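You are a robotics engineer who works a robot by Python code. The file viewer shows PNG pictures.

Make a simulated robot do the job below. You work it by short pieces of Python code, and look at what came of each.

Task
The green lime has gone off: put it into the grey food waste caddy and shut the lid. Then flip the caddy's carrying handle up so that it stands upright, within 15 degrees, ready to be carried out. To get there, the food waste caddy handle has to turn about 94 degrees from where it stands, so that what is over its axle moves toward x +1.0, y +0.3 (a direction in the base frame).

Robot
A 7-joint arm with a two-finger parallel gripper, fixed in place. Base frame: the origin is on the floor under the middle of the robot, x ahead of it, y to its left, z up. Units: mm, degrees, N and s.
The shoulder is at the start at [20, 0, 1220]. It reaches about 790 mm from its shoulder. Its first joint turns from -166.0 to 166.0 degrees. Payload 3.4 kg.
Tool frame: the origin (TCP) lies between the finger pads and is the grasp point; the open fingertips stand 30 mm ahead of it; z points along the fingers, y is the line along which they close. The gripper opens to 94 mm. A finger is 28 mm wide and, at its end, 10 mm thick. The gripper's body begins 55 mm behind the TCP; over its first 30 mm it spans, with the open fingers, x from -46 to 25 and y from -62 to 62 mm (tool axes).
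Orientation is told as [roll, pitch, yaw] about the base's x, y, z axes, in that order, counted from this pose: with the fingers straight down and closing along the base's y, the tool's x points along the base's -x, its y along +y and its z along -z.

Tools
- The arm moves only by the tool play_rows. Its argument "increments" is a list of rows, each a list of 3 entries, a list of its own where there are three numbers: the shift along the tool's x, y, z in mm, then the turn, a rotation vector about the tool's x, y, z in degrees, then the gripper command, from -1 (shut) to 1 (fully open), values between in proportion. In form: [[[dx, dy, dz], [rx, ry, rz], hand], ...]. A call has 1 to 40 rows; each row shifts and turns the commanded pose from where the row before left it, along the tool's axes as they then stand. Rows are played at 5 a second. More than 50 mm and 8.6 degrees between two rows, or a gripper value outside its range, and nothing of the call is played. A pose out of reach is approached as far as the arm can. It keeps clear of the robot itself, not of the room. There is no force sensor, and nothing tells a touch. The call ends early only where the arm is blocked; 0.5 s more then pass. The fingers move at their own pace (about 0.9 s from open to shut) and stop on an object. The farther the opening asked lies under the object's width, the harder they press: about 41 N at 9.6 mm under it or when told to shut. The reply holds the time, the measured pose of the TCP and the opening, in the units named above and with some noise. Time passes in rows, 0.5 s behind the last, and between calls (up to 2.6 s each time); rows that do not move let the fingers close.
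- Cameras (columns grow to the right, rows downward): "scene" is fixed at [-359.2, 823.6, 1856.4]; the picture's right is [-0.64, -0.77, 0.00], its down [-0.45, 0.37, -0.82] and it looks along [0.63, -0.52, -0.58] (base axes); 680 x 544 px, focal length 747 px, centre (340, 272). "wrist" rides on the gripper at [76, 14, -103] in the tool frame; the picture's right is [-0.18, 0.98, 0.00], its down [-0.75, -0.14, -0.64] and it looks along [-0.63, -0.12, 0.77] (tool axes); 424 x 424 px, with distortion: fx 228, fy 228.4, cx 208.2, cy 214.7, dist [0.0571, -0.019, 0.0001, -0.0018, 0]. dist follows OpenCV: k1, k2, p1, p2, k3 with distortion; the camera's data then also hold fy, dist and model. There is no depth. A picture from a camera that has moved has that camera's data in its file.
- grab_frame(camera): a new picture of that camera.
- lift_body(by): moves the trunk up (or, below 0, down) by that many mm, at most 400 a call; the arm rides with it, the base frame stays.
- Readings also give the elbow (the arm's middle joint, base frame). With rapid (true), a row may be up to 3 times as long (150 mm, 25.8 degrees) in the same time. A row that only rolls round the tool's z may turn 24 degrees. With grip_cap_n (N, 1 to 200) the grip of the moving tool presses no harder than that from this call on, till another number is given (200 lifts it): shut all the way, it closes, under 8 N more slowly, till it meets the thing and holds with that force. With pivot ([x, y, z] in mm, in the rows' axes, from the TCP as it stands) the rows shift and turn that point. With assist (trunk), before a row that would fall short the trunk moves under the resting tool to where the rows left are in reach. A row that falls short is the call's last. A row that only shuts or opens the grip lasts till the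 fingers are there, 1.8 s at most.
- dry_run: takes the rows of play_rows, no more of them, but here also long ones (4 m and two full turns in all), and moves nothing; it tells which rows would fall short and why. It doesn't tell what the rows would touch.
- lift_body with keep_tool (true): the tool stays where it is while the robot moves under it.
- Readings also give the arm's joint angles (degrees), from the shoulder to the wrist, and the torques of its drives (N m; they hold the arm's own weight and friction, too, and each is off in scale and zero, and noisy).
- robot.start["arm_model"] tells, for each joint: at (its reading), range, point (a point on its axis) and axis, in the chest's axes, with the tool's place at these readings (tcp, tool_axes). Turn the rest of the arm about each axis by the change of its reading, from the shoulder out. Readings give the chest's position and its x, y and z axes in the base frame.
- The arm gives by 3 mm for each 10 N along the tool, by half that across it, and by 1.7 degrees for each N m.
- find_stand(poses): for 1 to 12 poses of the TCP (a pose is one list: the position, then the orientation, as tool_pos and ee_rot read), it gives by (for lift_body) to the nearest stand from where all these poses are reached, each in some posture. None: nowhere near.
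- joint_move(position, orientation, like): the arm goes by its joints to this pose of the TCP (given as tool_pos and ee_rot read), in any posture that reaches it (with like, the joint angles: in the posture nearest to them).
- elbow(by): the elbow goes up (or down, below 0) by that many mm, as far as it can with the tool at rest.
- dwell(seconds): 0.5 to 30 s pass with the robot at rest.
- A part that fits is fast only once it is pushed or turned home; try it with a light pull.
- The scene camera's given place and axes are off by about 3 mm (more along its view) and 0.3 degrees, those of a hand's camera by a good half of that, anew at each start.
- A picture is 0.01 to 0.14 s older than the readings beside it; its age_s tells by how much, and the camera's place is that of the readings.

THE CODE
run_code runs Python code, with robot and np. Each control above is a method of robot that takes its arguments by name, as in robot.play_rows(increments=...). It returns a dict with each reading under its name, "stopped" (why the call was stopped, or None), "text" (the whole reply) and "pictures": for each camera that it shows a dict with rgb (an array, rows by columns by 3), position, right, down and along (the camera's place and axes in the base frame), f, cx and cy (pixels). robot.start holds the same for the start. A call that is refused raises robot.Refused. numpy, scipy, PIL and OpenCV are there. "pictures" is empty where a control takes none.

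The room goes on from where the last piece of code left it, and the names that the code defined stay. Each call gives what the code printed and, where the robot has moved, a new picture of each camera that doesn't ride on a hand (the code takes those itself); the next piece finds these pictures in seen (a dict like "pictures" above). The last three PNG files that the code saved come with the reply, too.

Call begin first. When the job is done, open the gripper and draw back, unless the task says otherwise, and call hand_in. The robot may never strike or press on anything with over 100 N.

Request:
begin()

```text
The code runs in /workdir/runs/start0.
time_s: 0.0
tool_pos: [80.9, 272.2, 1361.2]
ee_rot: [-0.1, 0.0, -0.1]
finger_gap: 93.9
joint angles: [-93.8, -2.6, -12.2, 94.8, 13.7, 87.7, 67.8]
joint torques: [0.71, -5.35, 0.51, -6.22, 0.01, 0.07, 0.05]
elbow: [27.0, 17.8, 1541.8]
trunk travel left (down, up): [-339.0, 47.0]
chest position: [-0.3, 2.2, 1219.4]
chest axes: [[1.0, 0.0004, -0.0003], [-0.0004, 1.0, -0.0014], [0.0003, 0.0014, 1.0]]
at 0 s; pictures: scene
```

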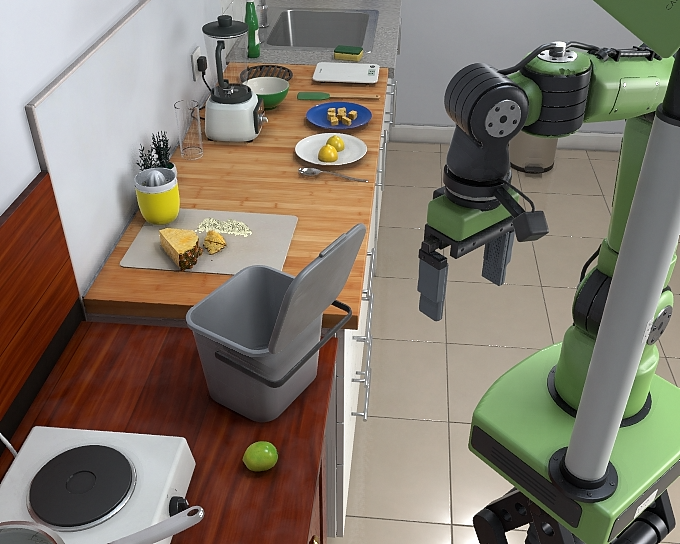

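```python
from PIL import Image
import pprint
s=robot.start
pprint.pprint({k:v for k,v in s.items() if k not in('pictures',)})
for k,p in s['pictures'].items():
    print(k,{a:b for a,b in p.items() if a!='rgb'})
im=s['pictures']['scene']['rgb']
Image.fromarray(im[200:500,150:400]).resize((1000,1200),Image.BICUBIC).save('crop.png')
r=robot.grab_frame(camera='wrist')
print(r.keys())
p=r['pictures']['wrist']
print({a:b for a,b in p.items() if a!='rgb'})
Image.fromarray(p['rgb']).resize((848,848),Image.BICUBIC).save('w.png')
```

```text
{'arm_model': {'at': [-93.8, -2.6, -12.21, 94.76, 13.74, 87.7, 67.84],
               'axis': [[0.0003, 0.0014, -1.0],
                        [-0.9978, -0.0662, -0.0004],
                        [0.0027, -0.0467, 0.9989],
                        [-0.9892, 0.1461, 0.0095],
                        [-0.0149, -0.0354, -0.9993],
                        [-0.9263, 0.3767, 0.0004],
                        [0.0002, 0.0018, -1.0]],
               'point': [[19.7, -1.5, -153.5],
                         [19.7, -1.7, 0.8],
                         [19.9, -6.2, 97.2],
                         [25.6, 17.3, 323.9],
                         [53.1, 201.7, 351.5],
                         [80.1, 268.2, 348.7],
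                         [80.1, 268.3, 278.7]],
               'range': [[-164.0, 164.0],
                         [-84.0, 118.0],
                         [-147.0, 147.0],
                         [2.0, 147.0],
                         [-84.0, 84.0],
                         [-115.0, 115.0],
                         [-172.0, 172.0]],
               'slides': [False, False, False, False, False, False, False],
               'tcp': [80.2, 268.5, 143.7],
               'tool_axes': [[-1.0, -0.0005, -0.0002],
                             [-0.0005, 1.0, 0.0018],
                             [0.0002, 0.0018, -1.0]]},
 'chest axes': [[1.0, 0.0004, -0.0003],
                [-0.0004, 1.0, -0.0014],
                [0.0003, 0.0014, 1.0]],
 'chest position': [-0.3, 2.2, 1219.4],
 'ee_rot': [-0.1, 0.0, -0.1],
 'elbow': [27.0, 17.8, 1541.8],
 'finger_gap': 93.9,
 'joint angles': [-93.8, -2.6, -12.2, 94.8, 13.7, 87.7, 67.8],
 'joint torques': [0.71, -5.35, 0.51, -6.22, 0.01, 0.07, 0.05],
 'stopped': None,
 'text': 'time_s: 0.0\n'
         'tool_pos: [80.9, 272.2, 1361.2]\n'
         'ee_rot: [-0.1, 0.0, -0.1]\n'
         'finger_gap: 93.9\n'
         'joint angles: [-93.8, -2.6, -12.2, 94.8, 13.7, 87.7, 67.8]\n'
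         'joint torques: [0.71, -5.35, 0.51, -6.22, 0.01, 0.07, 0.05]\n'
         'elbow: [27.0, 17.8, 1541.8]\n'
         'trunk travel left (down, up): [-339.0, 47.0]\n'
         'chest position: [-0.3, 2.2, 1219.4]\n'
         'chest axes: [[1.0, 0.0004, -0.0003], [-0.0004, 1.0, -0.0014], '
         '[0.0003, 0.0014, 1.0]]',
 'time_s': 0.0,
 'tool_pos': [80.9, 272.2, 1361.2],
 'trunk travel left (down, up)': [-339.0, 47.0]}
scene {'position': array([-359.2,  823.6, 1856.4]), 'right': array([-0.6371, -0.7707,  0.    ]), 'down': array([-0.4453,  0.3681, -0.8162]), 'along': array([ 0.6291, -0.52  , -0.5777]), 'f': 747.3, 'cx': 340.0, 'cy': 272.0, 'age_s': 0.125}
wrist {'position': array([   5.6,  286.5, 1464.3]), 'right': array([ 1.818e-01,  9.834e-01, -4.000e-04]), 'down': array([ 0.7547, -0.1393,  0.6411]), 'along': array([ 0.6304, -0.1168, -0.7674]), 'f': 228.0, 'cx': 208.2, 'cy': 214.7, 'fy': 228.4, 'dist': array([ 0.0571, -0.019 ,  0.0001, -0.0018,  0.    ]), 'model': 'radial', 'age_s': 0.11}
dict_keys(['stopped', 'text', 'taken', 'pictures'])
{'position': array([   5.6,  286.5, 1464.3]), 'right': array([ 1.818e-01,  9.834e-01, -4.000e-04]), 'down': array([ 0.7547, -0.1393,  0.6411]), 'along': array([ 0.6304, -0.1168, -0.7674]), 'f': 228.0, 'cx': 208.2, 'cy': 214.7, 'fy': 228.4, 'dist': array([ 0.0571, -0.019 ,  0.0001, -0.0018,  0.    ]), 'model': 'radial', 'age_s': 0.11}
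at 0 s; pictures: crop.png, w.png
```

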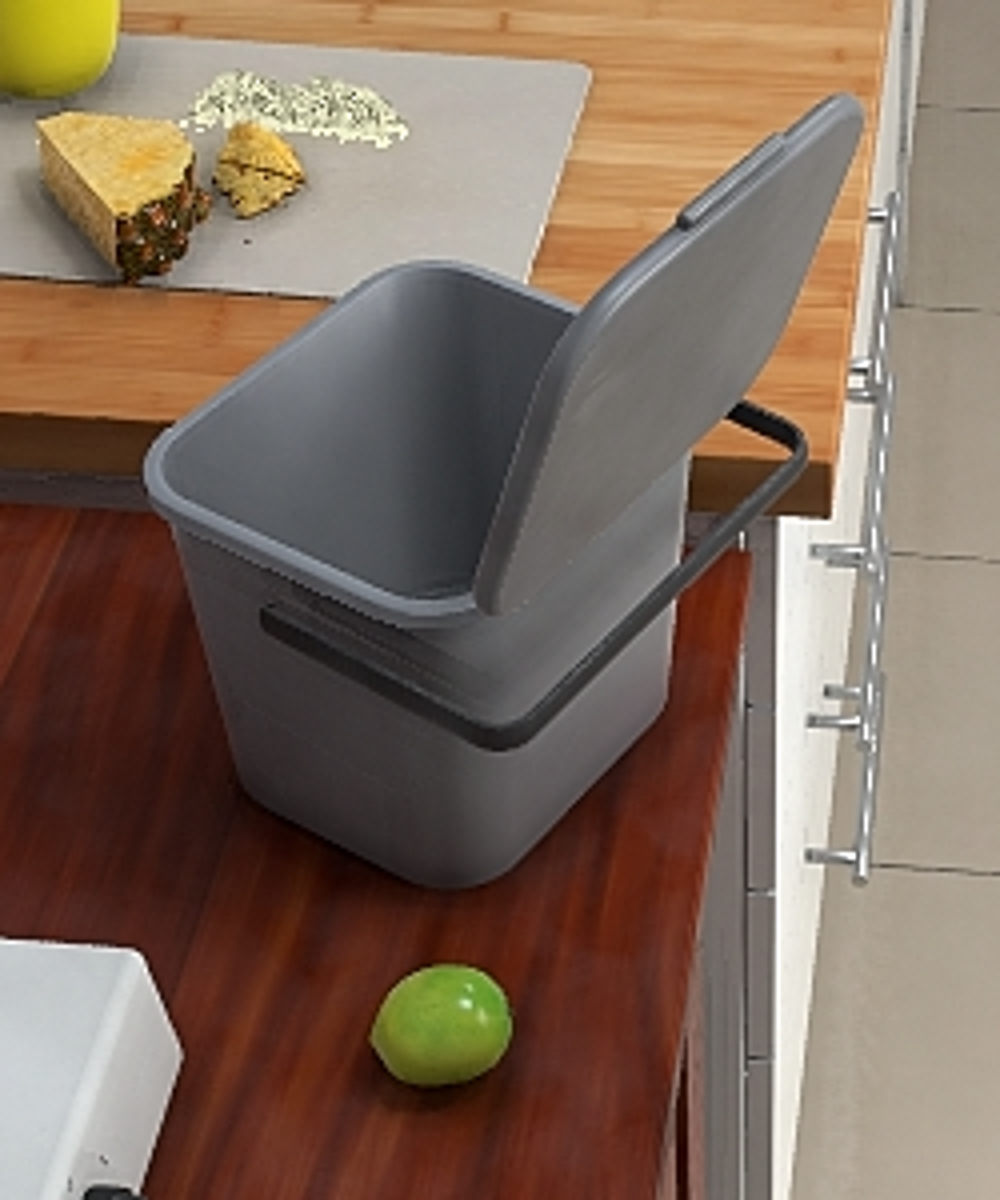

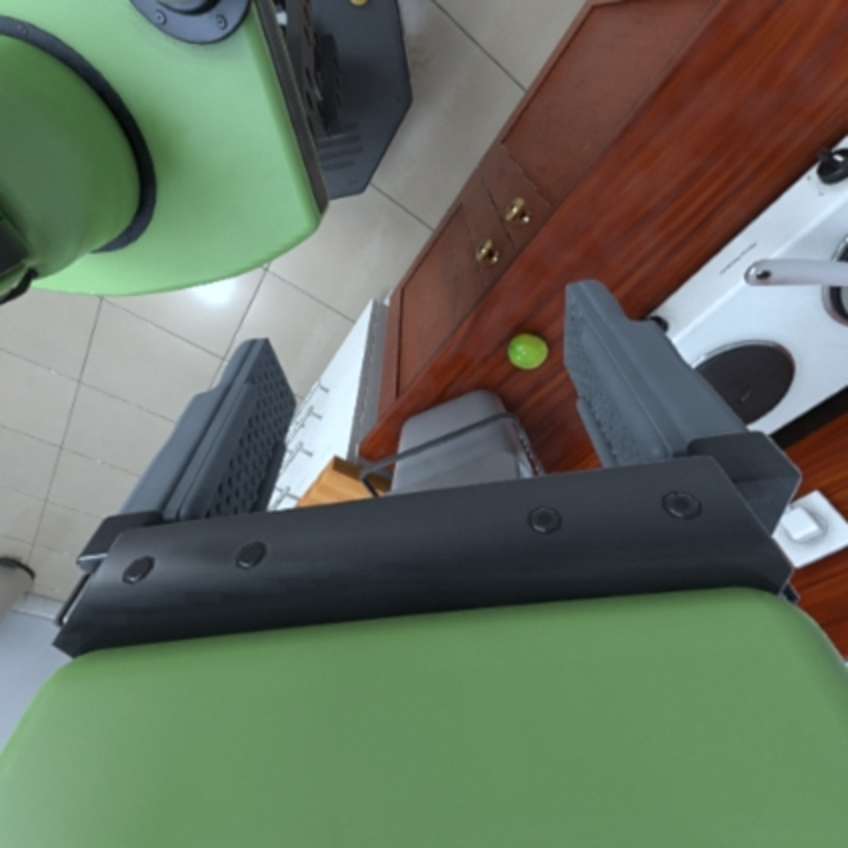

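```python
import cv2
from scipy.spatial.transform import Rotation as Rot
def ray(p,u,v):
    if 'dist' in p:
        K=np.array([[p['f'],0,p['cx']],[0,p['fy'],p['cy']],[0,0,1.]])
        x,y=cv2.undistortPoints(np.array([[[u,v]]],float),K,np.array(p['dist']))[0,0]
    else:
        x,y=(u-p['cx'])/p['f'],(v-p['cy'])/p['f']
    d=x*np.array(p['right'])+y*np.array(p['down'])+np.array(p['along'])
    return np.array(p['position'],float),d/np.linalg.norm(d)
def proj(p,X):
    X=np.atleast_2d(np.array(X,float))-p['position']
    c=np.stack([X@p['right'],X@p['down'],X@p['along']],1)
    if 'dist' in p:
        K=np.array([[p['f'],0,p['cx']],[0,p['fy'],p['cy']],[0,0,1.]])
        return cv2.projectPoints(c,np.zeros(3),np.zeros(3),K,np.array(p['dist']))[0][:,0]
    return np.stack([p['cx']+p['f']*c[:,0]/c[:,2],p['cy']+p['f']*c[:,1]/c[:,2]],1)
def tri(*obs):
    A=np.zeros((3,3));b=np.zeros(3);rs=[]
    for p,u,v in obs:
        o,d=ray(p,u,v);M=np.eye(3)-np.outer(d,d);A+=M;b+=M@o;rs.append((o,M))
    X=np.linalg.solve(A,b)
    return X.round(1),[round(np.linalg.norm(M@(X-o)),1) for o,M in rs]
def onz(p,u,v,z):
    o,d=ray(p,u,v);return (o+d*(z-o[2])/d[2]).round(1)
S0=s['pictures']['scene'];W0=p
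print('lime',tri((S0,260.5,456.3),(W0,527.5/2-.25,351.5/2-.25)))
print('handle corner near',tri((S0,150+505/4,200+740/4),(W0,510/2,415/2)))
print('handle corner far',tri((S0,150+800/4,200+445/4),(W0,362/2,472/2)))
```

```text
lime (array([377.9, 385.2, 872.3]), [np.float64(3.7), np.float64(3.7)])
handle corner near (array([ 386.9,  339.2, 1002.7]), [np.float64(3.1), np.float64(3.1)])
handle corner far (array([ 453.7,  124.9, 1004.5]), [np.float64(5.0), np.float64(5.0)])
at 0 s; pictures: none, as the robot has not moved
```

```python
R0=np.diag([-1.,1,-1])
def Rof(e): return Rot.from_euler('xyz',e,degrees=True).as_matrix()@R0
def eof(R): return Rot.from_matrix(R@R0.T).as_euler('xyz',degrees=True)
st={'pos':np.array(s['tool_pos']),'R':Rof(s['ee_rot']),'g':1.0,'last':s}
def upd(r):
    st['pos']=np.array(r['tool_pos'],float);st['R']=Rof(r['ee_rot']);st['last']=r
def show(r):
    print('t',r['time_s'],'pos',r['tool_pos'],'rot',r['ee_rot'],'gap',r['finger_gap'],'stopped',r['stopped'])
    print('  q',r['joint angles'],'tau',r['joint torques'],'elbow',r['elbow'],'trunk',r['trunk travel left (down, up)'])
def mkrows(wps,step=40,rstep=7,g=None,p0=None,Rs=None):
    P=st['pos'].copy() if p0 is None else np.array(p0,float);R=st['R'].copy() if Rs is None else Rs
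    g=st['g'] if g is None else g
    rows=[]
    for w in wps:
        Pt=np.array(w[0],float);Rt=R if w[1] is None else (np.array(w[1]) if np.shape(w[1])==(3,3) else Rof(w[1]))
        rv=Rot.from_matrix(R.T@Rt).as_rotvec()
        n=int(max(1,np.ceil(np.linalg.norm(Pt-P)/step),np.ceil(np.degrees(np.linalg.norm(rv))/rstep)))
        d=(Pt-P)/n;dr=Rot.from_rotvec(rv/n).as_matrix()
        for i in range(n):
            rows.append([[float(x) for x in R.T@d],[float(x) for x in np.degrees(rv/n)],float(g)])
            R=R@dr
        P=Pt
    return rows
def play(rows,**k):
    for i in range(0,len(rows),40):
        r=robot.play_rows(increments=rows[i:i+40],**k);upd(r)
        st['g']=rows[i:i+40][-1][2]
        if r['stopped']: print(r['text']);break
    show(r);return r
def go(*wps,step=40,rstep=7,g=None,**k): return play(mkrows(wps,step,rstep,g),**k)
def dry(*wps,step=40,rstep=7):
    r=robot.dry_run(increments=mkrows(wps,step,rstep));print(r['text']);return r
def grip(g,n=1,**k): return play([[[0,0,0],[0,0,0],g]]*n,**k)
def wrist(name='w.png',sc=2):
    p=robot.grab_frame(camera='wrist')['pictures']['wrist']
    Image.fromarray(p['rgb']).resize((424*sc,424*sc),Image.BICUBIC).save(name);return p
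def scene(): return robot.grab_frame(camera='scene')['pictures']['scene']
def crop(p,x0,y0,x1,y1,sc,name):
    Image.fromarray(p['rgb'][y0:y1,x0:x1]).resize(((x1-x0)*sc,(y1-y0)*sc),Image.BICUBIC).save(name)
dry(([400,380,1320],[0,0,17]))
```

```text
would fall short: row 8, 9 (row 8: joint 6 at its end (1 is at the shoulder); short by 10.0 mm and 1.0 degrees; no clear posture reaches the last pose from here; it does with the tool turned by [27.0, -14.0, 0.0] degrees about the base axes; with assist the robot looks for a place from which the rows are in reach)
at 0 s; pictures: scene
```

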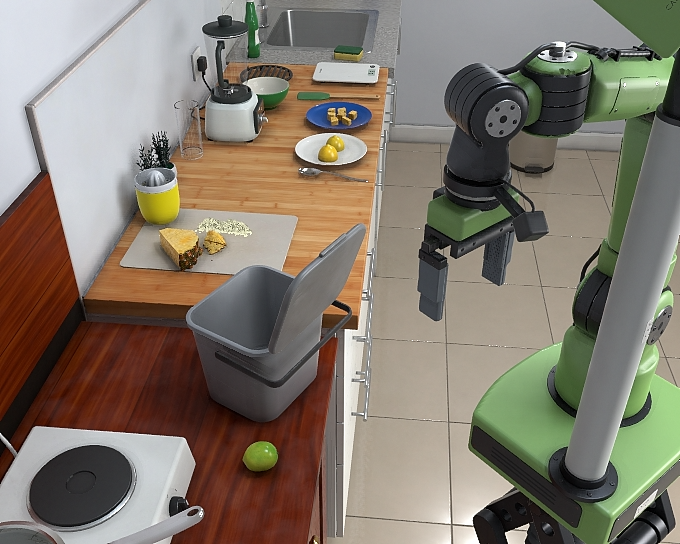

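```python
dry(([300,330,1290],[0,0,10]))
go(([300,330,1290],[0,0,10]))
W1=wrist()
```

```text
every row is in reach
t 1.9 pos [299.8, 327.5, 1290.4] rot [0.2, 0.0, 10.1] gap 93.9 stopped None
  q [-49.5, 26.9, -8.1, 70.0, -29.4, 82.1, 61.5] tau [1.7, -10.6, 0.19, -6.52, 0.1, 0.07, -0.02] elbow [137.0, 132.6, 1491.5] trunk [-339.0, 47.0]
at 2 s; pictures: scene, w.png
```

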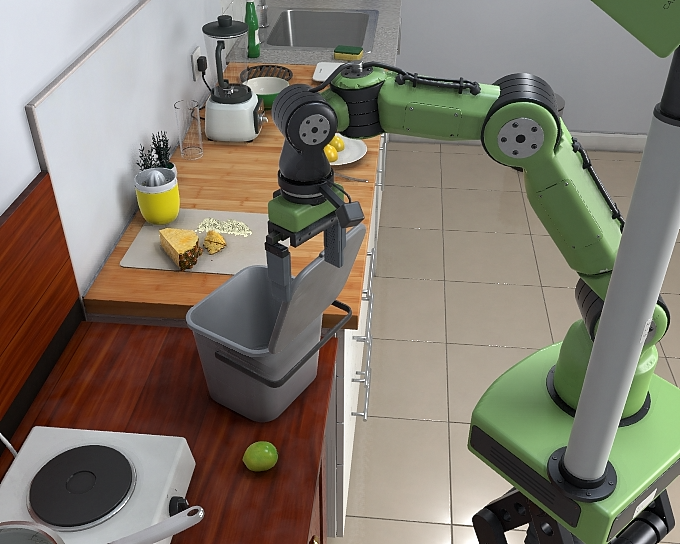

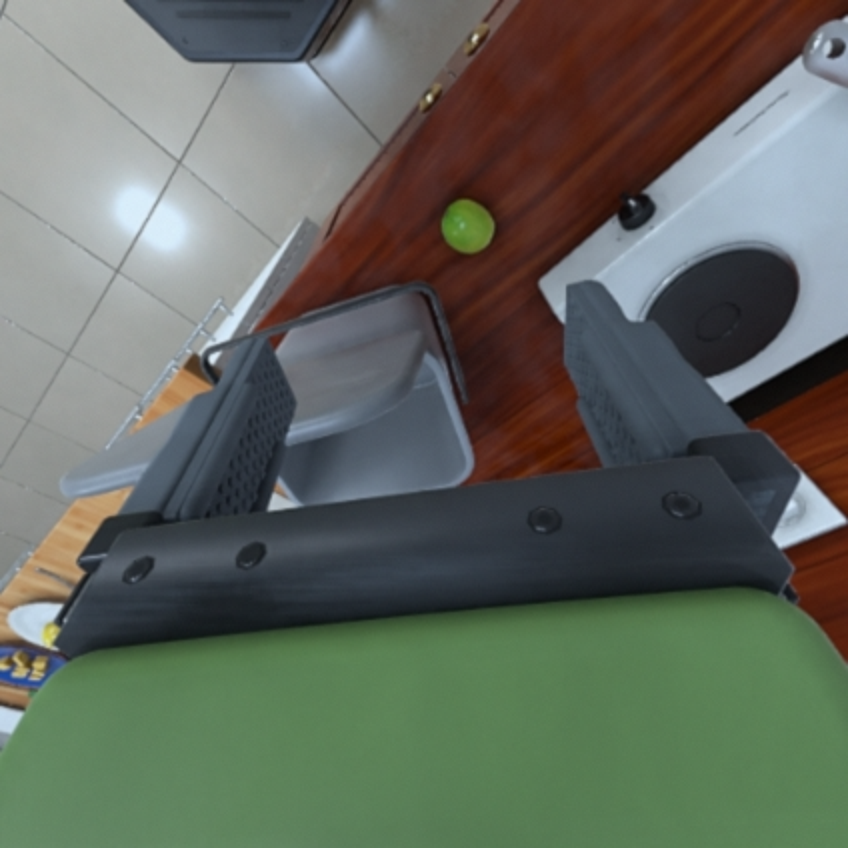

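```python
print('lime',tri((S0,260.5,456.3),(W0,527.5/2-.25,351.5/2-.25),(W1,468/2-.25,226/2-.25)))
print('lid far top corner',tri((S0,150+850/4,200+100/4),(W1,65/2,485/2)))
print('handle near',tri((S0,150+505/4,200+740/4),(W0,510/2,415/2),(W1,425/2,288/2)))
print('handle far',tri((S0,150+800/4,200+445/4),(W0,362/2,472/2),(W1,205/2,355/2)))
print('handle end',tri((S0,150+265/4,200+615/4),(W1,466/2,402/2)))
print('rim corner',tri((S0,150+152/4,200+470/4),(W1,466/2,478/2)))
crop(W1,20,80,280,270,4,'c.png')
```

```text
lime (array([375.5, 385. , 874.4]), [np.float64(4.7), np.float64(2.8), np.float64(1.9)])
lid far top corner (array([ 363.7,  182.8, 1258.6]), [np.float64(1.7), np.float64(1.7)])
handle near (array([ 387.9,  338.1, 1001.4]), [np.float64(3.2), np.float64(3.2), np.float64(1.5)])
handle far (array([ 451.5,  126.1, 1006.4]), [np.float64(5.3), np.float64(4.7), np.float64(0.6)])
handle end (array([ 504.9,  379.1, 1014.4]), [np.float64(1.3), np.float64(1.3)])
rim corner (array([ 588.6,  381.4, 1041.8]), [np.float64(1.3), np.float64(1.3)])
at 2 s; pictures: c.png
```

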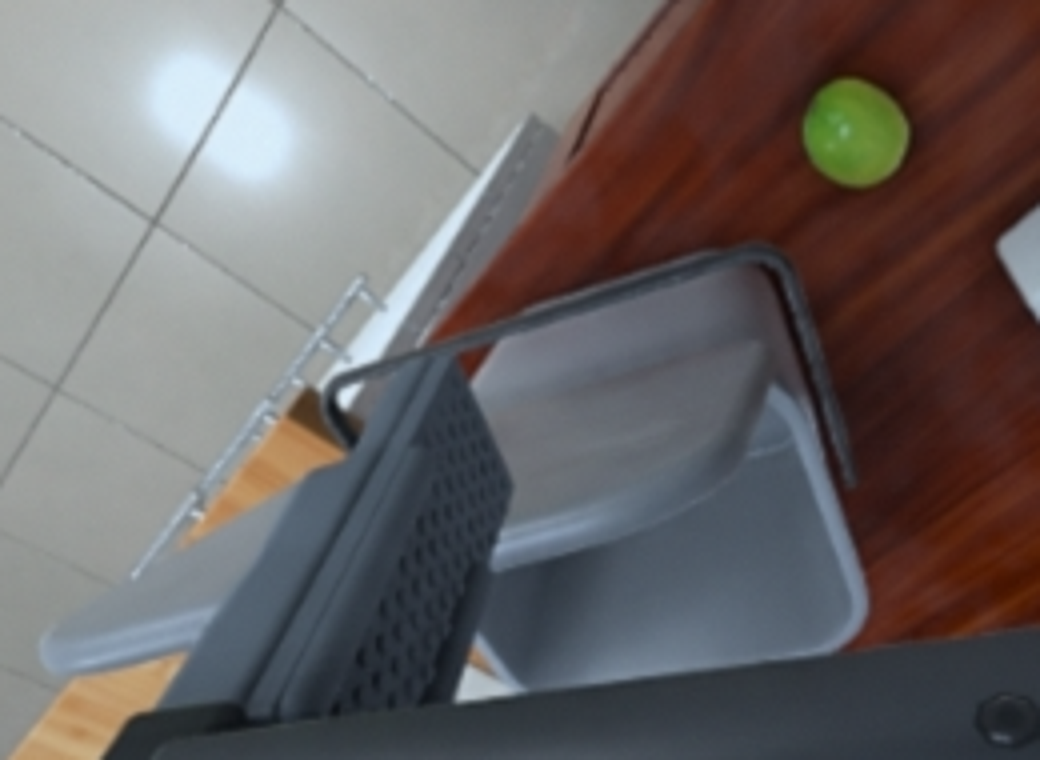

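```python
dry(([330,470,1270],[0,0,-30]))
go(([330,470,1270],[0,0,-30]))
W2=wrist()
print('hotplate corner',tri((S0,186,439),(W1,540/2,283/2)))
print('pan handle',tri((S0,192,512),(W1,832/2,48/2),(W0,765/2,272/2)))
```

```text
would fall short: row 5, 6 (row 5: the arm is stretched; short by 23.0 mm and 6.0 degrees; no clear posture reaches the last pose from here; it does with the tool turned by [26.0, -15.0, 0.0] degrees about the base axes; with assist the robot looks for a place from which the rows are in reach)
t 3.5 pos [321.8, 427.5, 1275.5] rot [-0.1, 0.2, -17.6] gap 93.9 stopped None
  q [-54.8, 59.4, -0.1, 9.0, 0.4, 111.6, 72.0] tau [0.55, -15.44, 0.19, -5.18, -0.1, -0.01, 0.03] elbow [188.5, 239.2, 1352.0] trunk [-339.0, 47.0]
hotplate corner (array([437. , 472.3, 916.9]), [np.float64(18.5), np.float64(18.5)])
pan handle (array([ 234.7,  578.7, 1033.1]), [np.float64(5.3), np.float64(2.0), np.float64(3.7)])
at 4 s; pictures: scene, w.png
```

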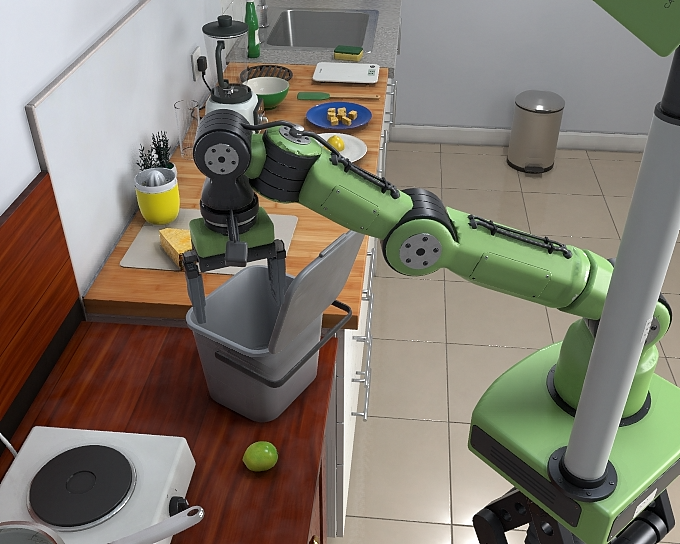

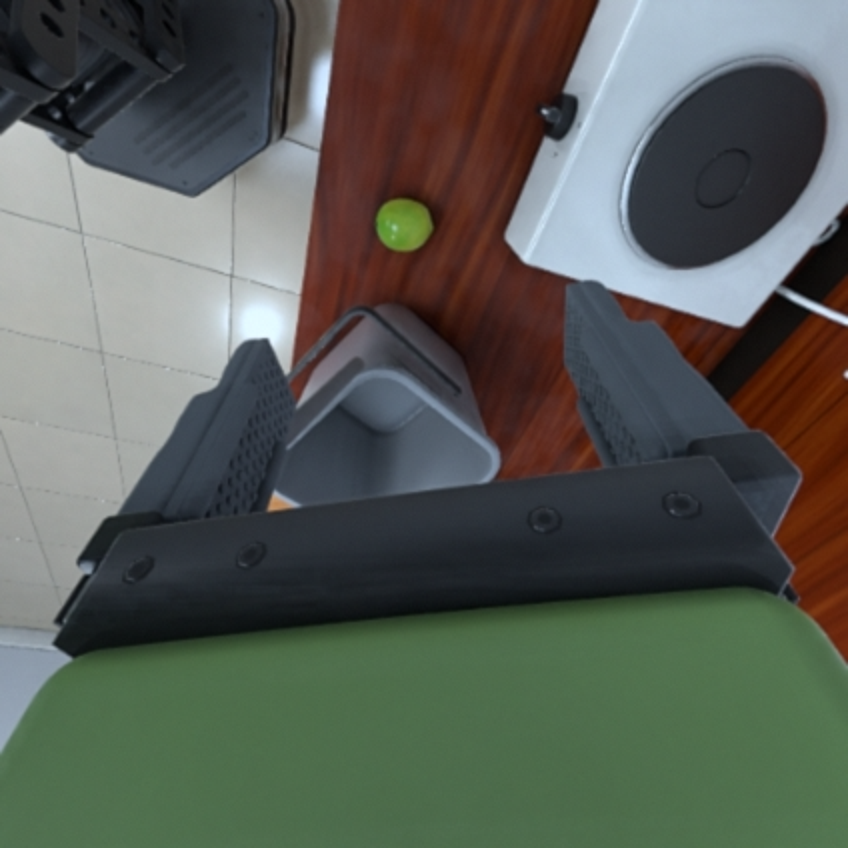

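```python
def go(*wps,step=40,rstep=7,g=None,check=True,**k):
    rows=mkrows(wps,step,rstep,g)
    if check:
        t=robot.dry_run(increments=rows[:40],**{a:b for a,b in k.items() if a=='pivot'})['text']
        if 'every row is in reach' not in t:
            print('NOT MOVED:',t);return None
    return play(rows,**k)
def gridcrop(p,x0,y0,x1,y1,sc,name,pts=None,gs=10):
    from PIL import ImageDraw
    im=Image.fromarray(p['rgb'][y0:y1,x0:x1]).resize(((x1-x0)*sc,(y1-y0)*sc),Image.BICUBIC)
    d=ImageDraw.Draw(im)
    for x in range((x0//gs+1)*gs,x1,gs):
        X=(x-x0+.5)*sc;d.line([X,0,X,8],fill='yellow');d.text((X-8,9),str(x),fill='yellow')
    for y in range((y0//gs+1)*gs,y1,gs):
        Y=(y-y0+.5)*sc;d.line([0,Y,8,Y],fill='yellow');d.text((10,Y-5),str(y),fill='yellow')
    if pts is not None:
        for P,c in pts:
            for u,v in proj(p,P):
                X,Y=(u-x0+.5)*sc,(v-y0+.5)*sc;d.ellipse([X-1.5,Y-1.5,X+1.5,Y+1.5],fill=c)
    im.save(name)
gridcrop(W2,120,85,290,270,6,'a.png')
gridcrop(S0,175,210,375,430,5,'b.png')
print('lime',tri((S0,260.5,456.3),(W0,527.5/2-.25,351.5/2-.25),(W1,468/2-.25,226/2-.25),(W2,404.5/2-.25,224.5/2-.25)))
print('hotplate corner',tri((W2,505/2,238/2),(W1,540/2,283/2)),tri((W2,525/2,263/2),(S0,186,439)))
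```

```text
lime (array([375.8, 385.6, 873.7]), [np.float64(4.6), np.float64(2.9), np.float64(2.2), np.float64(1.5)])
hotplate corner (array([442. , 474.9, 864.1]), [np.float64(0.0), np.float64(0.0)]) (array([450.7, 482.4, 925.6]), [np.float64(0.6), np.float64(0.6)])
at 4 s; pictures: a.png, b.png
```

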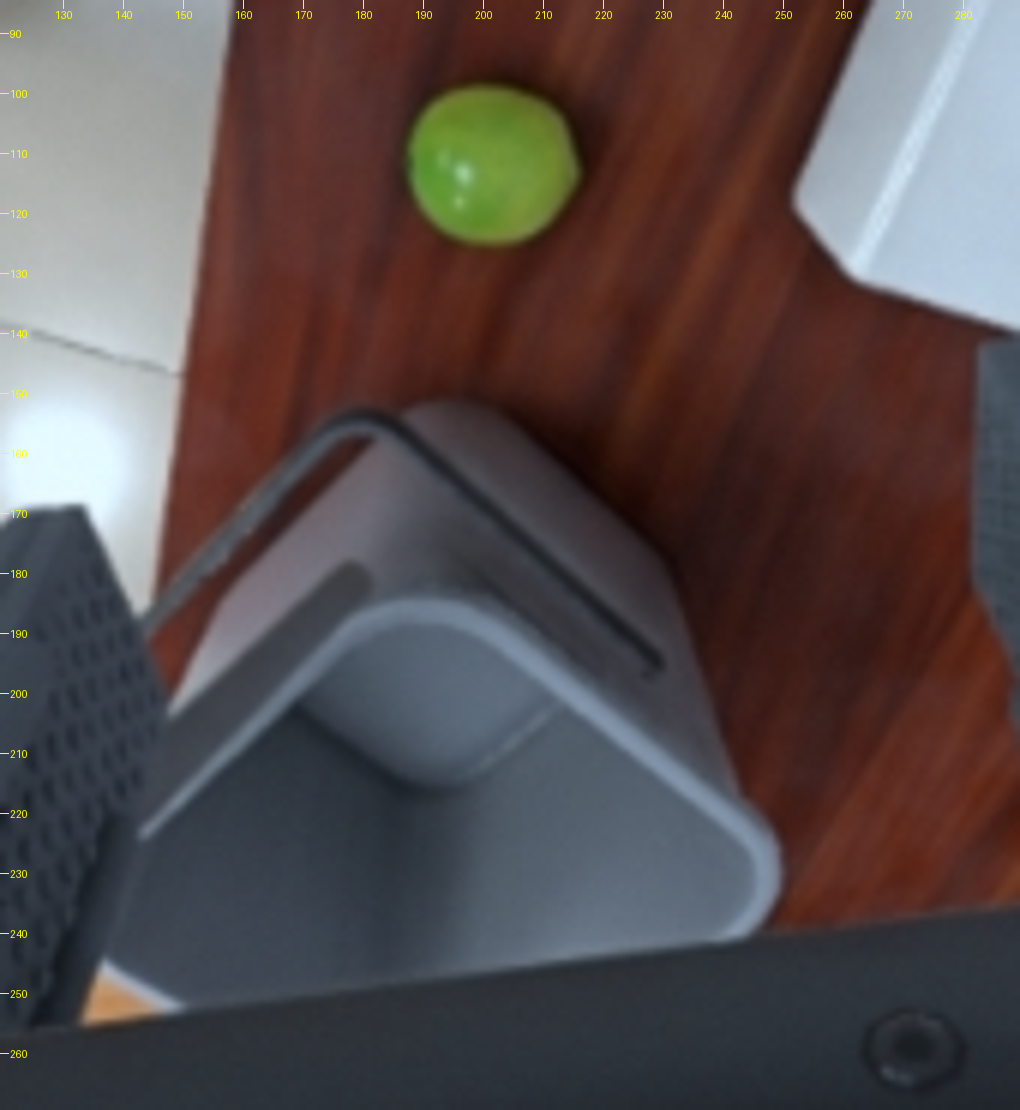

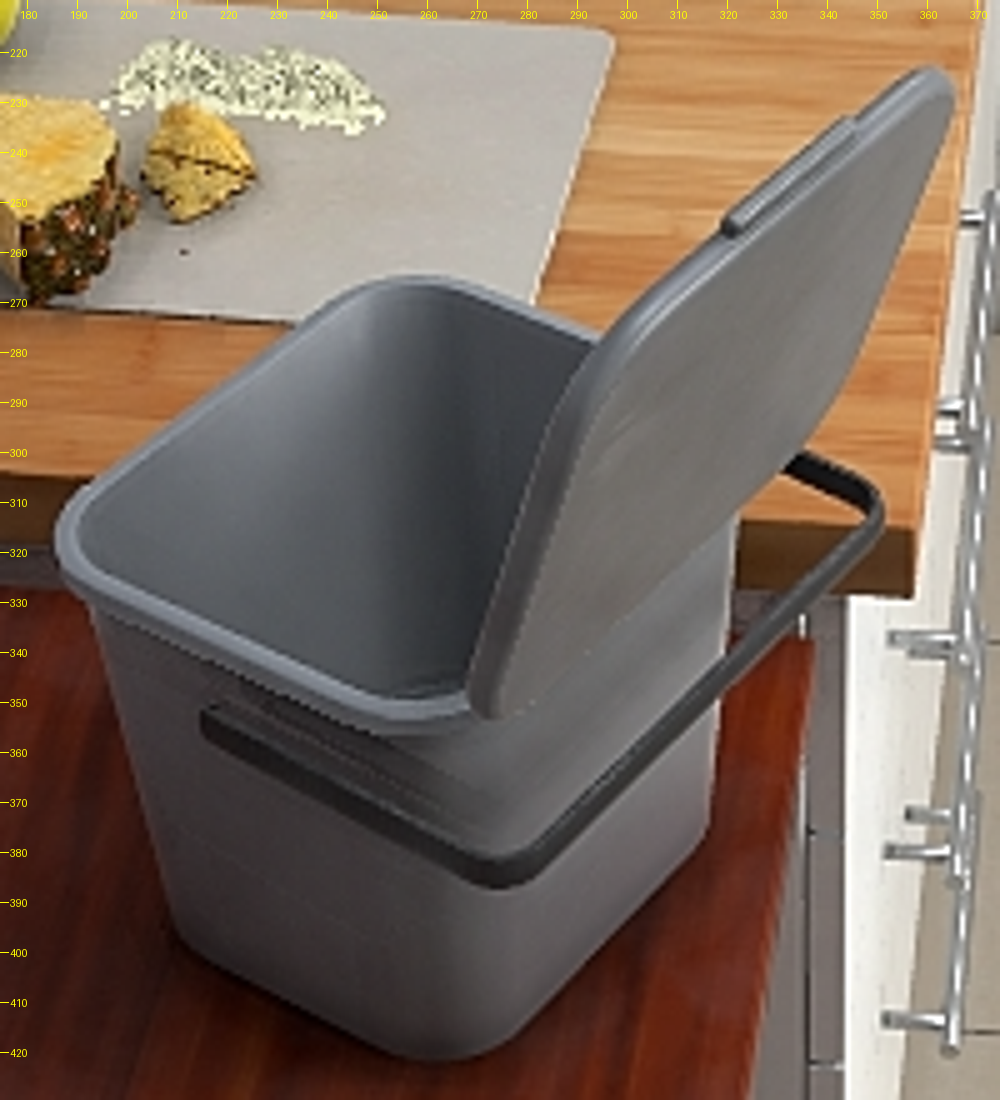

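```python
from scipy.optimize import least_squares
def cp(x0,y0,sc,L): return [(x0+x/sc-.5,y0+y/sc-.5) for x,y in L]
rimS=cp(175,210,5,[(68,540),(90,495),(200,410),(300,330),(360,292),(420,283),(480,296),(580,340),(85,580),(200,636),(330,697),(400,714),(455,704)])
rimW2=cp(120,85,6,[(420,608),(360,624),(500,628),(600,700),(730,810),(767,870),(745,922),(140,988)])
rimW1=cp(20,80,4,[(780,400),(815,480),(858,595),(840,640),(500,670)])
hS=cp(175,210,5,[(215,724),(350,800),(450,858),(500,872),(550,845),(650,750),(800,605),(872,525),(855,492),(800,463)])
hW2=cp(120,85,6,[(655,660),(520,540),(400,435),(362,420),(320,440),(230,540),(160,615)])
hW1=cp(20,80,4,[(850,475),(820,380),(790,280),(760,252),(700,268),(500,330),(360,375),(332,398),(345,435)])
def rr(a,b,r,n=200):
    pts=[]
    for (sx,sy,a0) in [(1,1,0),(-1,1,90),(-1,-1,180),(1,-1,270)]:
        t=np.radians(np.linspace(a0,a0+90,12))
        pts+=list(np.stack([sx*(a-r)+r*np.cos(t),sy*(b-r)+r*np.sin(t)],1))
    pts.append(pts[0]);return dens(np.array(pts))
def dens(P,k=8):
    return np.concatenate([np.linspace(P[i],P[i+1],k,endpoint=False) for i in range(len(P)-1)]+[P[-1:]])
def toW(m,Q):
    c,s_=np.cos(np.radians(m[2])),np.sin(np.radians(m[2]));Q=np.atleast_2d(Q)
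    return np.stack([m[0]+c*Q[:,0]-s_*Q[:,1],m[1]+s_*Q[:,0]+c*Q[:,1],Q[:,2]],1)
def rim(m):
    P=rr(m[3],m[4],m[5]);return toW(m,np.c_[P,np.full(len(P),m[6])])
def handle(m,ang=None):
    zh,bh,L,r,an=m[7:12];an=np.radians(an if ang is None else ang)
    t=np.radians(np.linspace(0,90,8))
    P=[(0,bh)]+list(zip(L-r+r*np.sin(t),bh-r+r*np.cos(t)))
    P=np.array(P+[(a,-b) for a,b in P[::-1]]);P=dens(P)
    return toW(m,np.c_[-P[:,0]*np.cos(an),P[:,1],zh+P[:,0]*np.sin(an)])
def cdist(p,C,pts):
    U=proj(p,C);A=U[:-1];B=U[1:];D=B-A;out=[]
    for q in pts:
        t=np.clip(((q-A)*D).sum(1)/((D*D).sum(1)+1e-9),0,1);E=q-A-t[:,None]*D
        n=np.linalg.norm(E,axis=1);i=n.argmin();out.append(n[i]*np.sign(D[i,0]*E[i,1]-D[i,1]*E[i,0]))
    return out
def res(m):
    R_=rim(m);H=handle(m)
    return np.r_[cdist(S0,R_,rimS),cdist(W2,R_,rimW2),cdist(W1,R_,rimW1),cdist(S0,H,hS),cdist(W2,H,hW2),cdist(W1,H,hW1)]
f=least_squares(res,[535,265,17,85,110,30,1042,1012,118,125,20,-4],loss='soft_l1')
M=f.x;print(M.round(1),np.abs(f.fun).mean(),f.fun.round(1))
pts=[(rim(M),'red'),(handle(M),'cyan')]
gridcrop(W2,120,85,290,270,6,'a.png',pts)
gridcrop(S0,175,210,375,430,5,'b.png',pts)
```

```text
[ 537.9  269.5   17.5   95.4  104.6   44.1 1041.1 1016.4  116.8  128.3
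   15.    -3.9] 0.9332391409633666 [ 0.1  0.1  0.1  0.6  1.3  1.3  0.5 -0.4  0.3 -0.1  0.1 -0.7 -2.1  1.2
 -0.1  1.4  2.   1.3 -0.4 -2.6 -1.6  0.3 -2.2 -1.4 -2.6  0.  -0.7  0.
  0.8 -0.6 -1.5 -1.  -0.7 -1.9 -0.2  0.4  1.5  1.3  0.8  0.7  0.3 -0.3
 -0.5 -1.2 -1.4 -1.2  1.2  1.7  1.9  1.4 -0.2  0. ]
at 4 s; pictures: a.png, b.png
```

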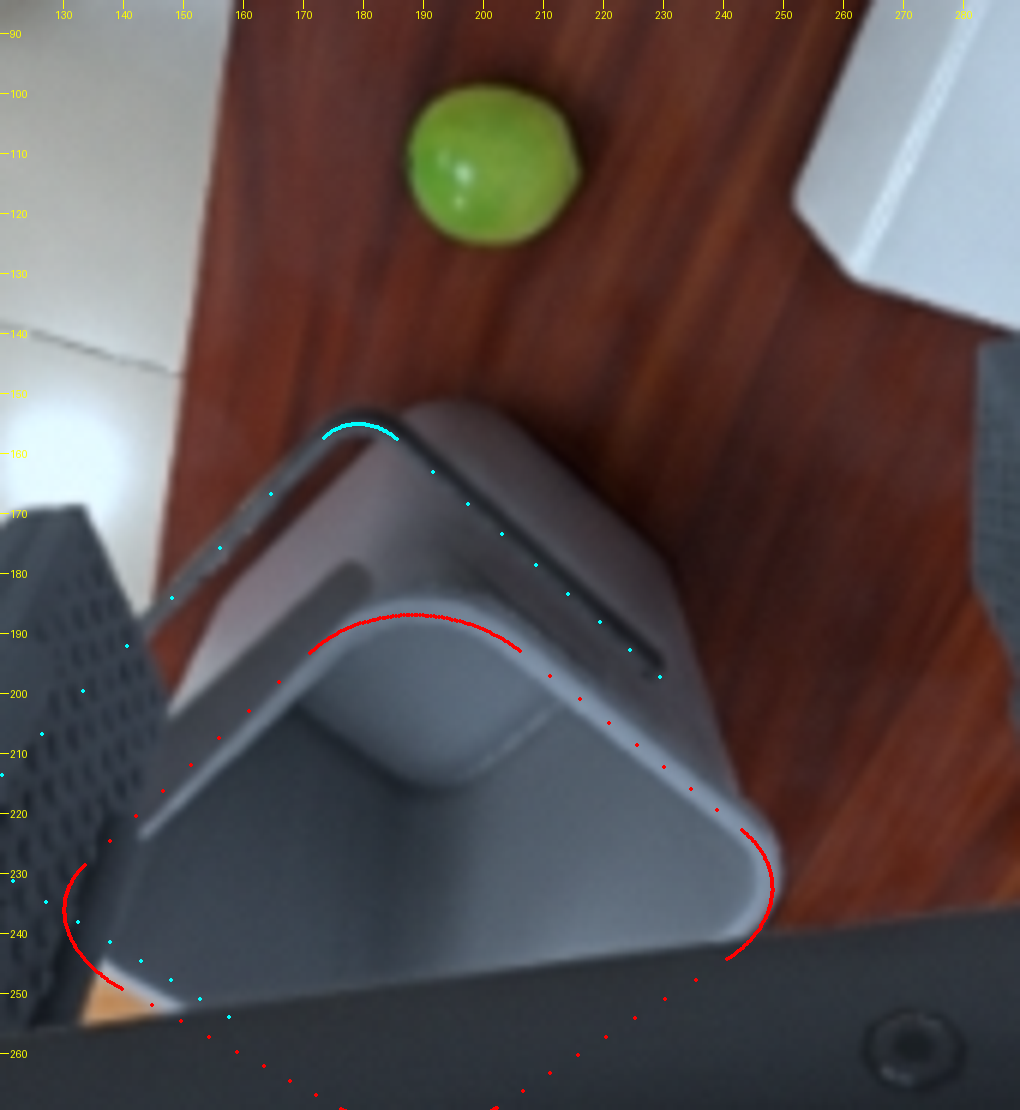

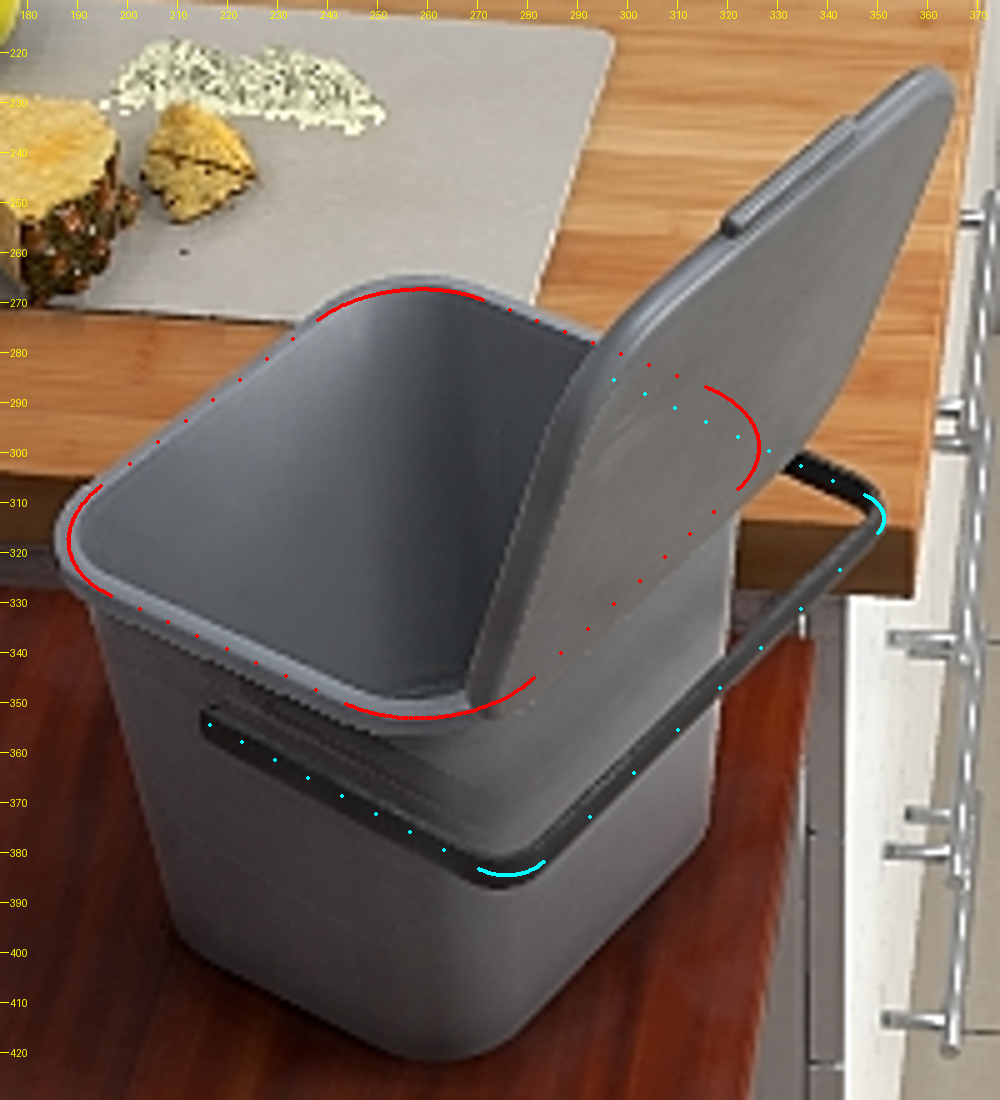

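```python
U=np.array([np.cos(np.radians(M[2])),np.sin(np.radians(M[2])),0]);V=np.array([-U[1],U[0],0]);Z=np.array([0,0,1.])
C0=np.array([M[0],M[1],0])
def toC(X): X=np.array(X,float)-C0;return np.stack([X@U,X@V,X@Z],-1)
def fromC(u,v,z): return C0+u*U+v*V+z*Z
def onv(p,x,y,v):
    o,d=ray(p,x,y);t=(v-(o-C0)@V)/(d@V);return toC(o+t*d).round(1)
for w in (25,30,35,40):
    print(w,onv(S0,320.5,254.5,w),onv(S0,344,233.5,-w))
print('side edge',[onv(S0,*q,108) for q in cp(175,210,5,[(480,690),(530,520),(575,400)])])
am=s['arm_model']
AX=np.array(am['axis']);PT=np.array(am['point']);AT=np.array(am['at']);RG=np.array(am['range'])
def fk(q,chest=None):
    chest=np.array(st['last']['chest position']) if chest is None else np.array(chest)
    R=np.eye(3);t=np.zeros(3);pts=[]
    for i in range(7):
        pts.append(R@PT[i]+t+chest)
        Ri=Rot.from_rotvec(AX[i]/np.linalg.norm(AX[i])*np.radians(q[i]-AT[i])).as_matrix()
        t=t+R@(PT[i]-Ri@PT[i]);R=R@Ri
    return R@np.array(am['tcp'])+t+chest,R@np.array(am['tool_axes']).T,np.array(pts)
P,R,pts=fk(st['last']['joint angles']);print(P,eof(R),pts.round(0))
```

```text
25 [-153.    25.  1223.3] [-163.2  -25.  1237.9]
30 [-156.5   30.  1227.4] [-160.   -30.  1234.1]
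35 [-159.9   35.  1231.5] [-156.9  -35.  1230.4]
40 [-163.4   40.  1235.6] [-153.7  -40.  1226.6]
side edge [array([-111.4,  108. , 1078.2]), array([-135.5,  108. , 1157. ]), array([-154.7,  108. , 1209.7])]
[ 322.28070995  425.81393718 1277.81495103] [  0.10763721   0.06830276 -17.62640999] [[2.200e+01 1.000e+00 1.067e+03]
 [2.200e+01 0.000e+00 1.221e+03]
 [7.000e+01 6.800e+01 1.270e+03]
 [1.920e+02 2.410e+02 1.356e+03]
 [2.830e+02 3.710e+02 1.456e+03]
 [3.220e+02 4.250e+02 1.483e+03]
 [3.220e+02 4.260e+02 1.413e+03]]
at 4 s; pictures: none, as the robot has not moved
```

```python
print('knob',tri((W1,636/2,210/2),(W2,560/2,115/2),(S0,178,505)))
L=np.array([376,385.6,874]);Rg=Rof([0,-30,0]);zt=Rg[:,2];print(zt)
go(([270,410,1230],[0,-10,-5]),(L-zt*170,Rg))
W3=wrist()
```

```text
knob (array([357.4, 549.6, 902.2]), [np.float64(3.8), np.float64(1.4), np.float64(3.4)])
[ 0.5        0.        -0.8660254]
t 6.8 pos [291.4, 385.5, 1021.9] rot [0.1, -30.1, 0.0] gap 93.9 stopped None
  q [-83.3, 51.2, -22.0, 102.8, 11.6, 16.9, 66.2] tau [0.29, -12.38, -2.36, -4.0, 1.13, -0.1, 0.03] elbow [62.1, 269.2, 1395.4] trunk [-339.0, 47.0]
at 7 s; pictures: scene, w.png
```

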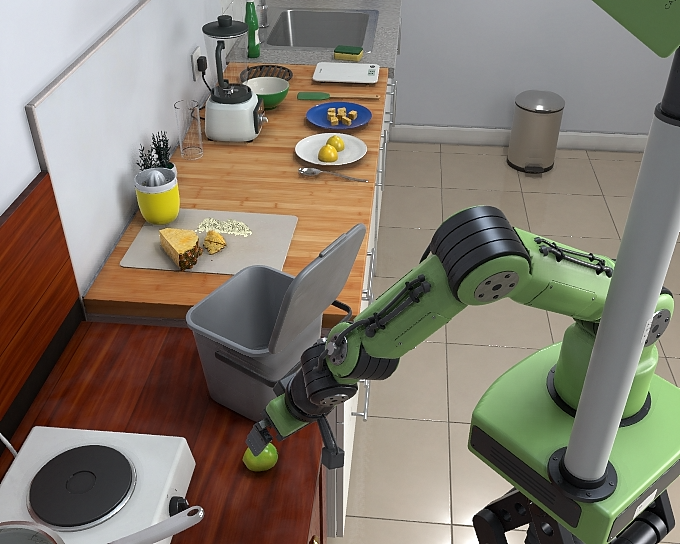

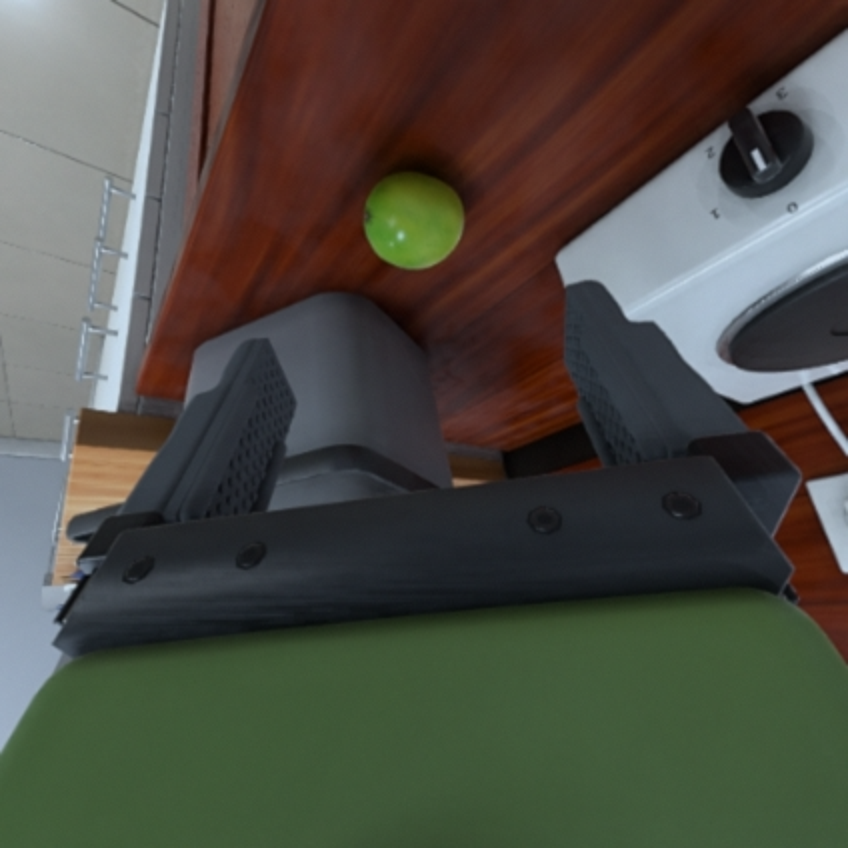

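```python
def limefit(p,box):
    x0,y0,x1,y1=box;a=p['rgb'].astype(float)
    m=np.zeros(a.shape[:2],bool);m[y0:y1,x0:x1]=((a[...,1]-a[...,0]*0.85>3)&(a[...,1]-a[...,2]>25))[y0:y1,x0:x1]
    cs,_=cv2.findContours(m.astype(np.uint8),cv2.RETR_EXTERNAL,cv2.CHAIN_APPROX_NONE);c=max(cs,key=cv2.contourArea)
    return cv2.fitEllipse(c)
obs=[]
for p,b in [(W1,(210,90,260,135)),(W2,(180,90,225,135)),(W3,(170,75,245,145)),(S0,(235,435,285,480))]:
    e=limefit(p,b);d=np.linalg.norm(L-p['position']);dz=(L-p['position'])@p['along']
    print(np.round(e[0],1),np.round((np.array(e[1])+1)*dz/p['f'],1),round(e[2]));obs.append((p,*e[0]))
print(tri(*obs),tri(*obs[:3]))
go((L-zt*80+[0,0,5],Rg),step=30)
W4=wrist()
e=limefit(W4,(160,90,270,200));obs.append((W4,*e[0]));print(e,tri(*obs[:3],obs[4]),tri(*obs))
```

```text
[233.3 112.9] [55.8 60.5] 139
[201.2 111.9] [56.6 61.9] 97
[206.2 110.2] [54.3 56.9] 103
[260.4 455.6] [49.6 59.7] 74
(array([375.2, 385.3, 876.7]), [np.float64(3.0), np.float64(1.5), np.float64(1.3), np.float64(4.6)]) (array([374.5, 384.6, 874.7]), [np.float64(1.6), np.float64(1.3), np.float64(0.7)])
t 8.0 pos [334.3, 386.3, 947.5] rot [0.1, -30.1, 0.0] gap 93.9 stopped None
  q [-76.2, 64.0, -20.5, 94.1, 9.5, 11.5, 65.9] tau [0.63, -14.22, -2.88, -3.22, 0.99, -0.23, 0.05] elbow [104.0, 291.4, 1335.1] trunk [-339.0, 47.0]
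((204.90231323242188, 141.7418212890625), (59.98993682861328, 65.9208755493164), 94.57102966308594) (array([374.4, 384.9, 875.3]), [np.float64(1.9), np.float64(1.2), np.float64(0.4), np.float64(0.8)]) (array([375.5, 385.2, 875.7]), [np.float64(2.9), np.float64(1.4), np.float64(0.9), np.float64(4.8), np.float64(0.8)])
at 8 s; pictures: scene, w.png
```

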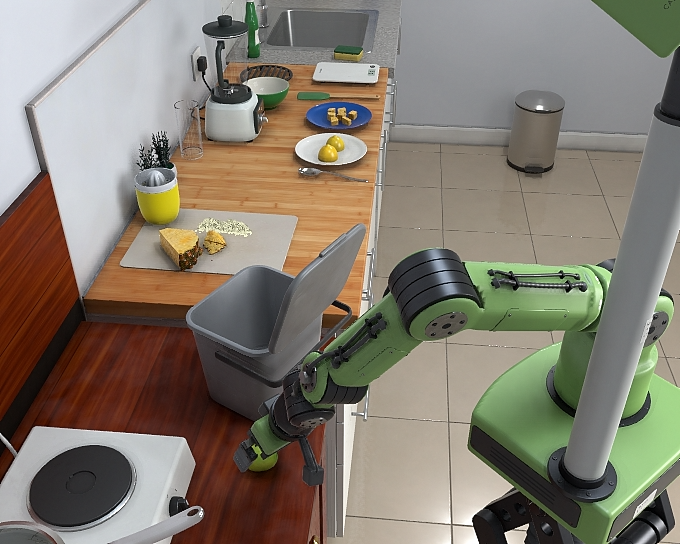

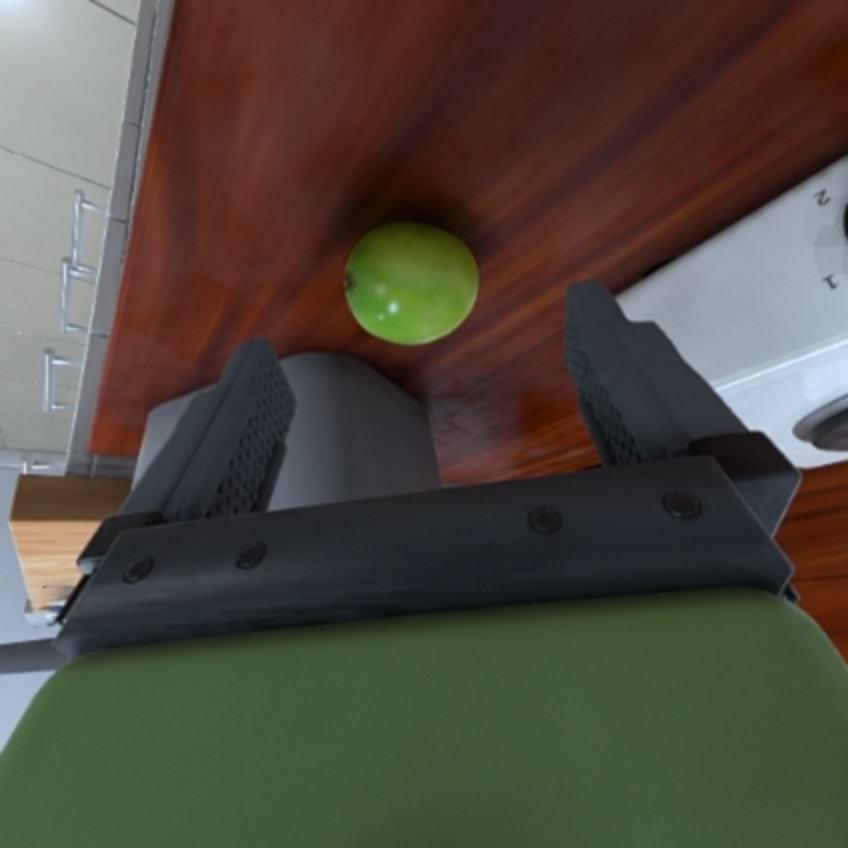

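```python
L=np.array([374.5,385,875.3])
go((L-zt*14,Rg),step=15)
W5=wrist('w0.png')
grip(-1,1,grip_cap_n=18)
grip(-1,3)
W6=wrist()
```

```text
t 9.5 pos [370.3, 382.7, 888.0] rot [0.1, -30.1, 0.0] gap 93.9 stopped None
  q [-71.6, 74.4, -21.8, 84.3, 6.6, 10.0, 65.9] tau [0.06, -14.88, -3.05, -2.98, 1.03, -0.22, 0.08] elbow [134.0, 297.6, 1278.1] trunk [-339.0, 47.0]
t 13.0 pos [370.3, 382.8, 888.3] rot [-0.3, -30.1, 0.1] gap 50.4 stopped None
  q [-71.7, 74.5, -21.8, 84.1, 6.8, 10.4, 65.8] tau [0.61, -14.71, -3.26, -3.41, 1.14, -0.18, 0.05] elbow [136.7, 297.1, 1276.8] trunk [-339.0, 47.0]
t 13.7 pos [370.3, 382.8, 888.3] rot [-0.3, -30.1, 0.1] gap 50.4 stopped None
  q [-71.7, 74.5, -21.8, 84.1, 6.8, 10.4, 65.8] tau [0.65, -14.74, -3.26, -3.41, 1.14, -0.17, 0.04] elbow [136.7, 297.1, 1276.8] trunk [-339.0, 47.0]
at 14 s; pictures: scene, w0.png, w.png
```

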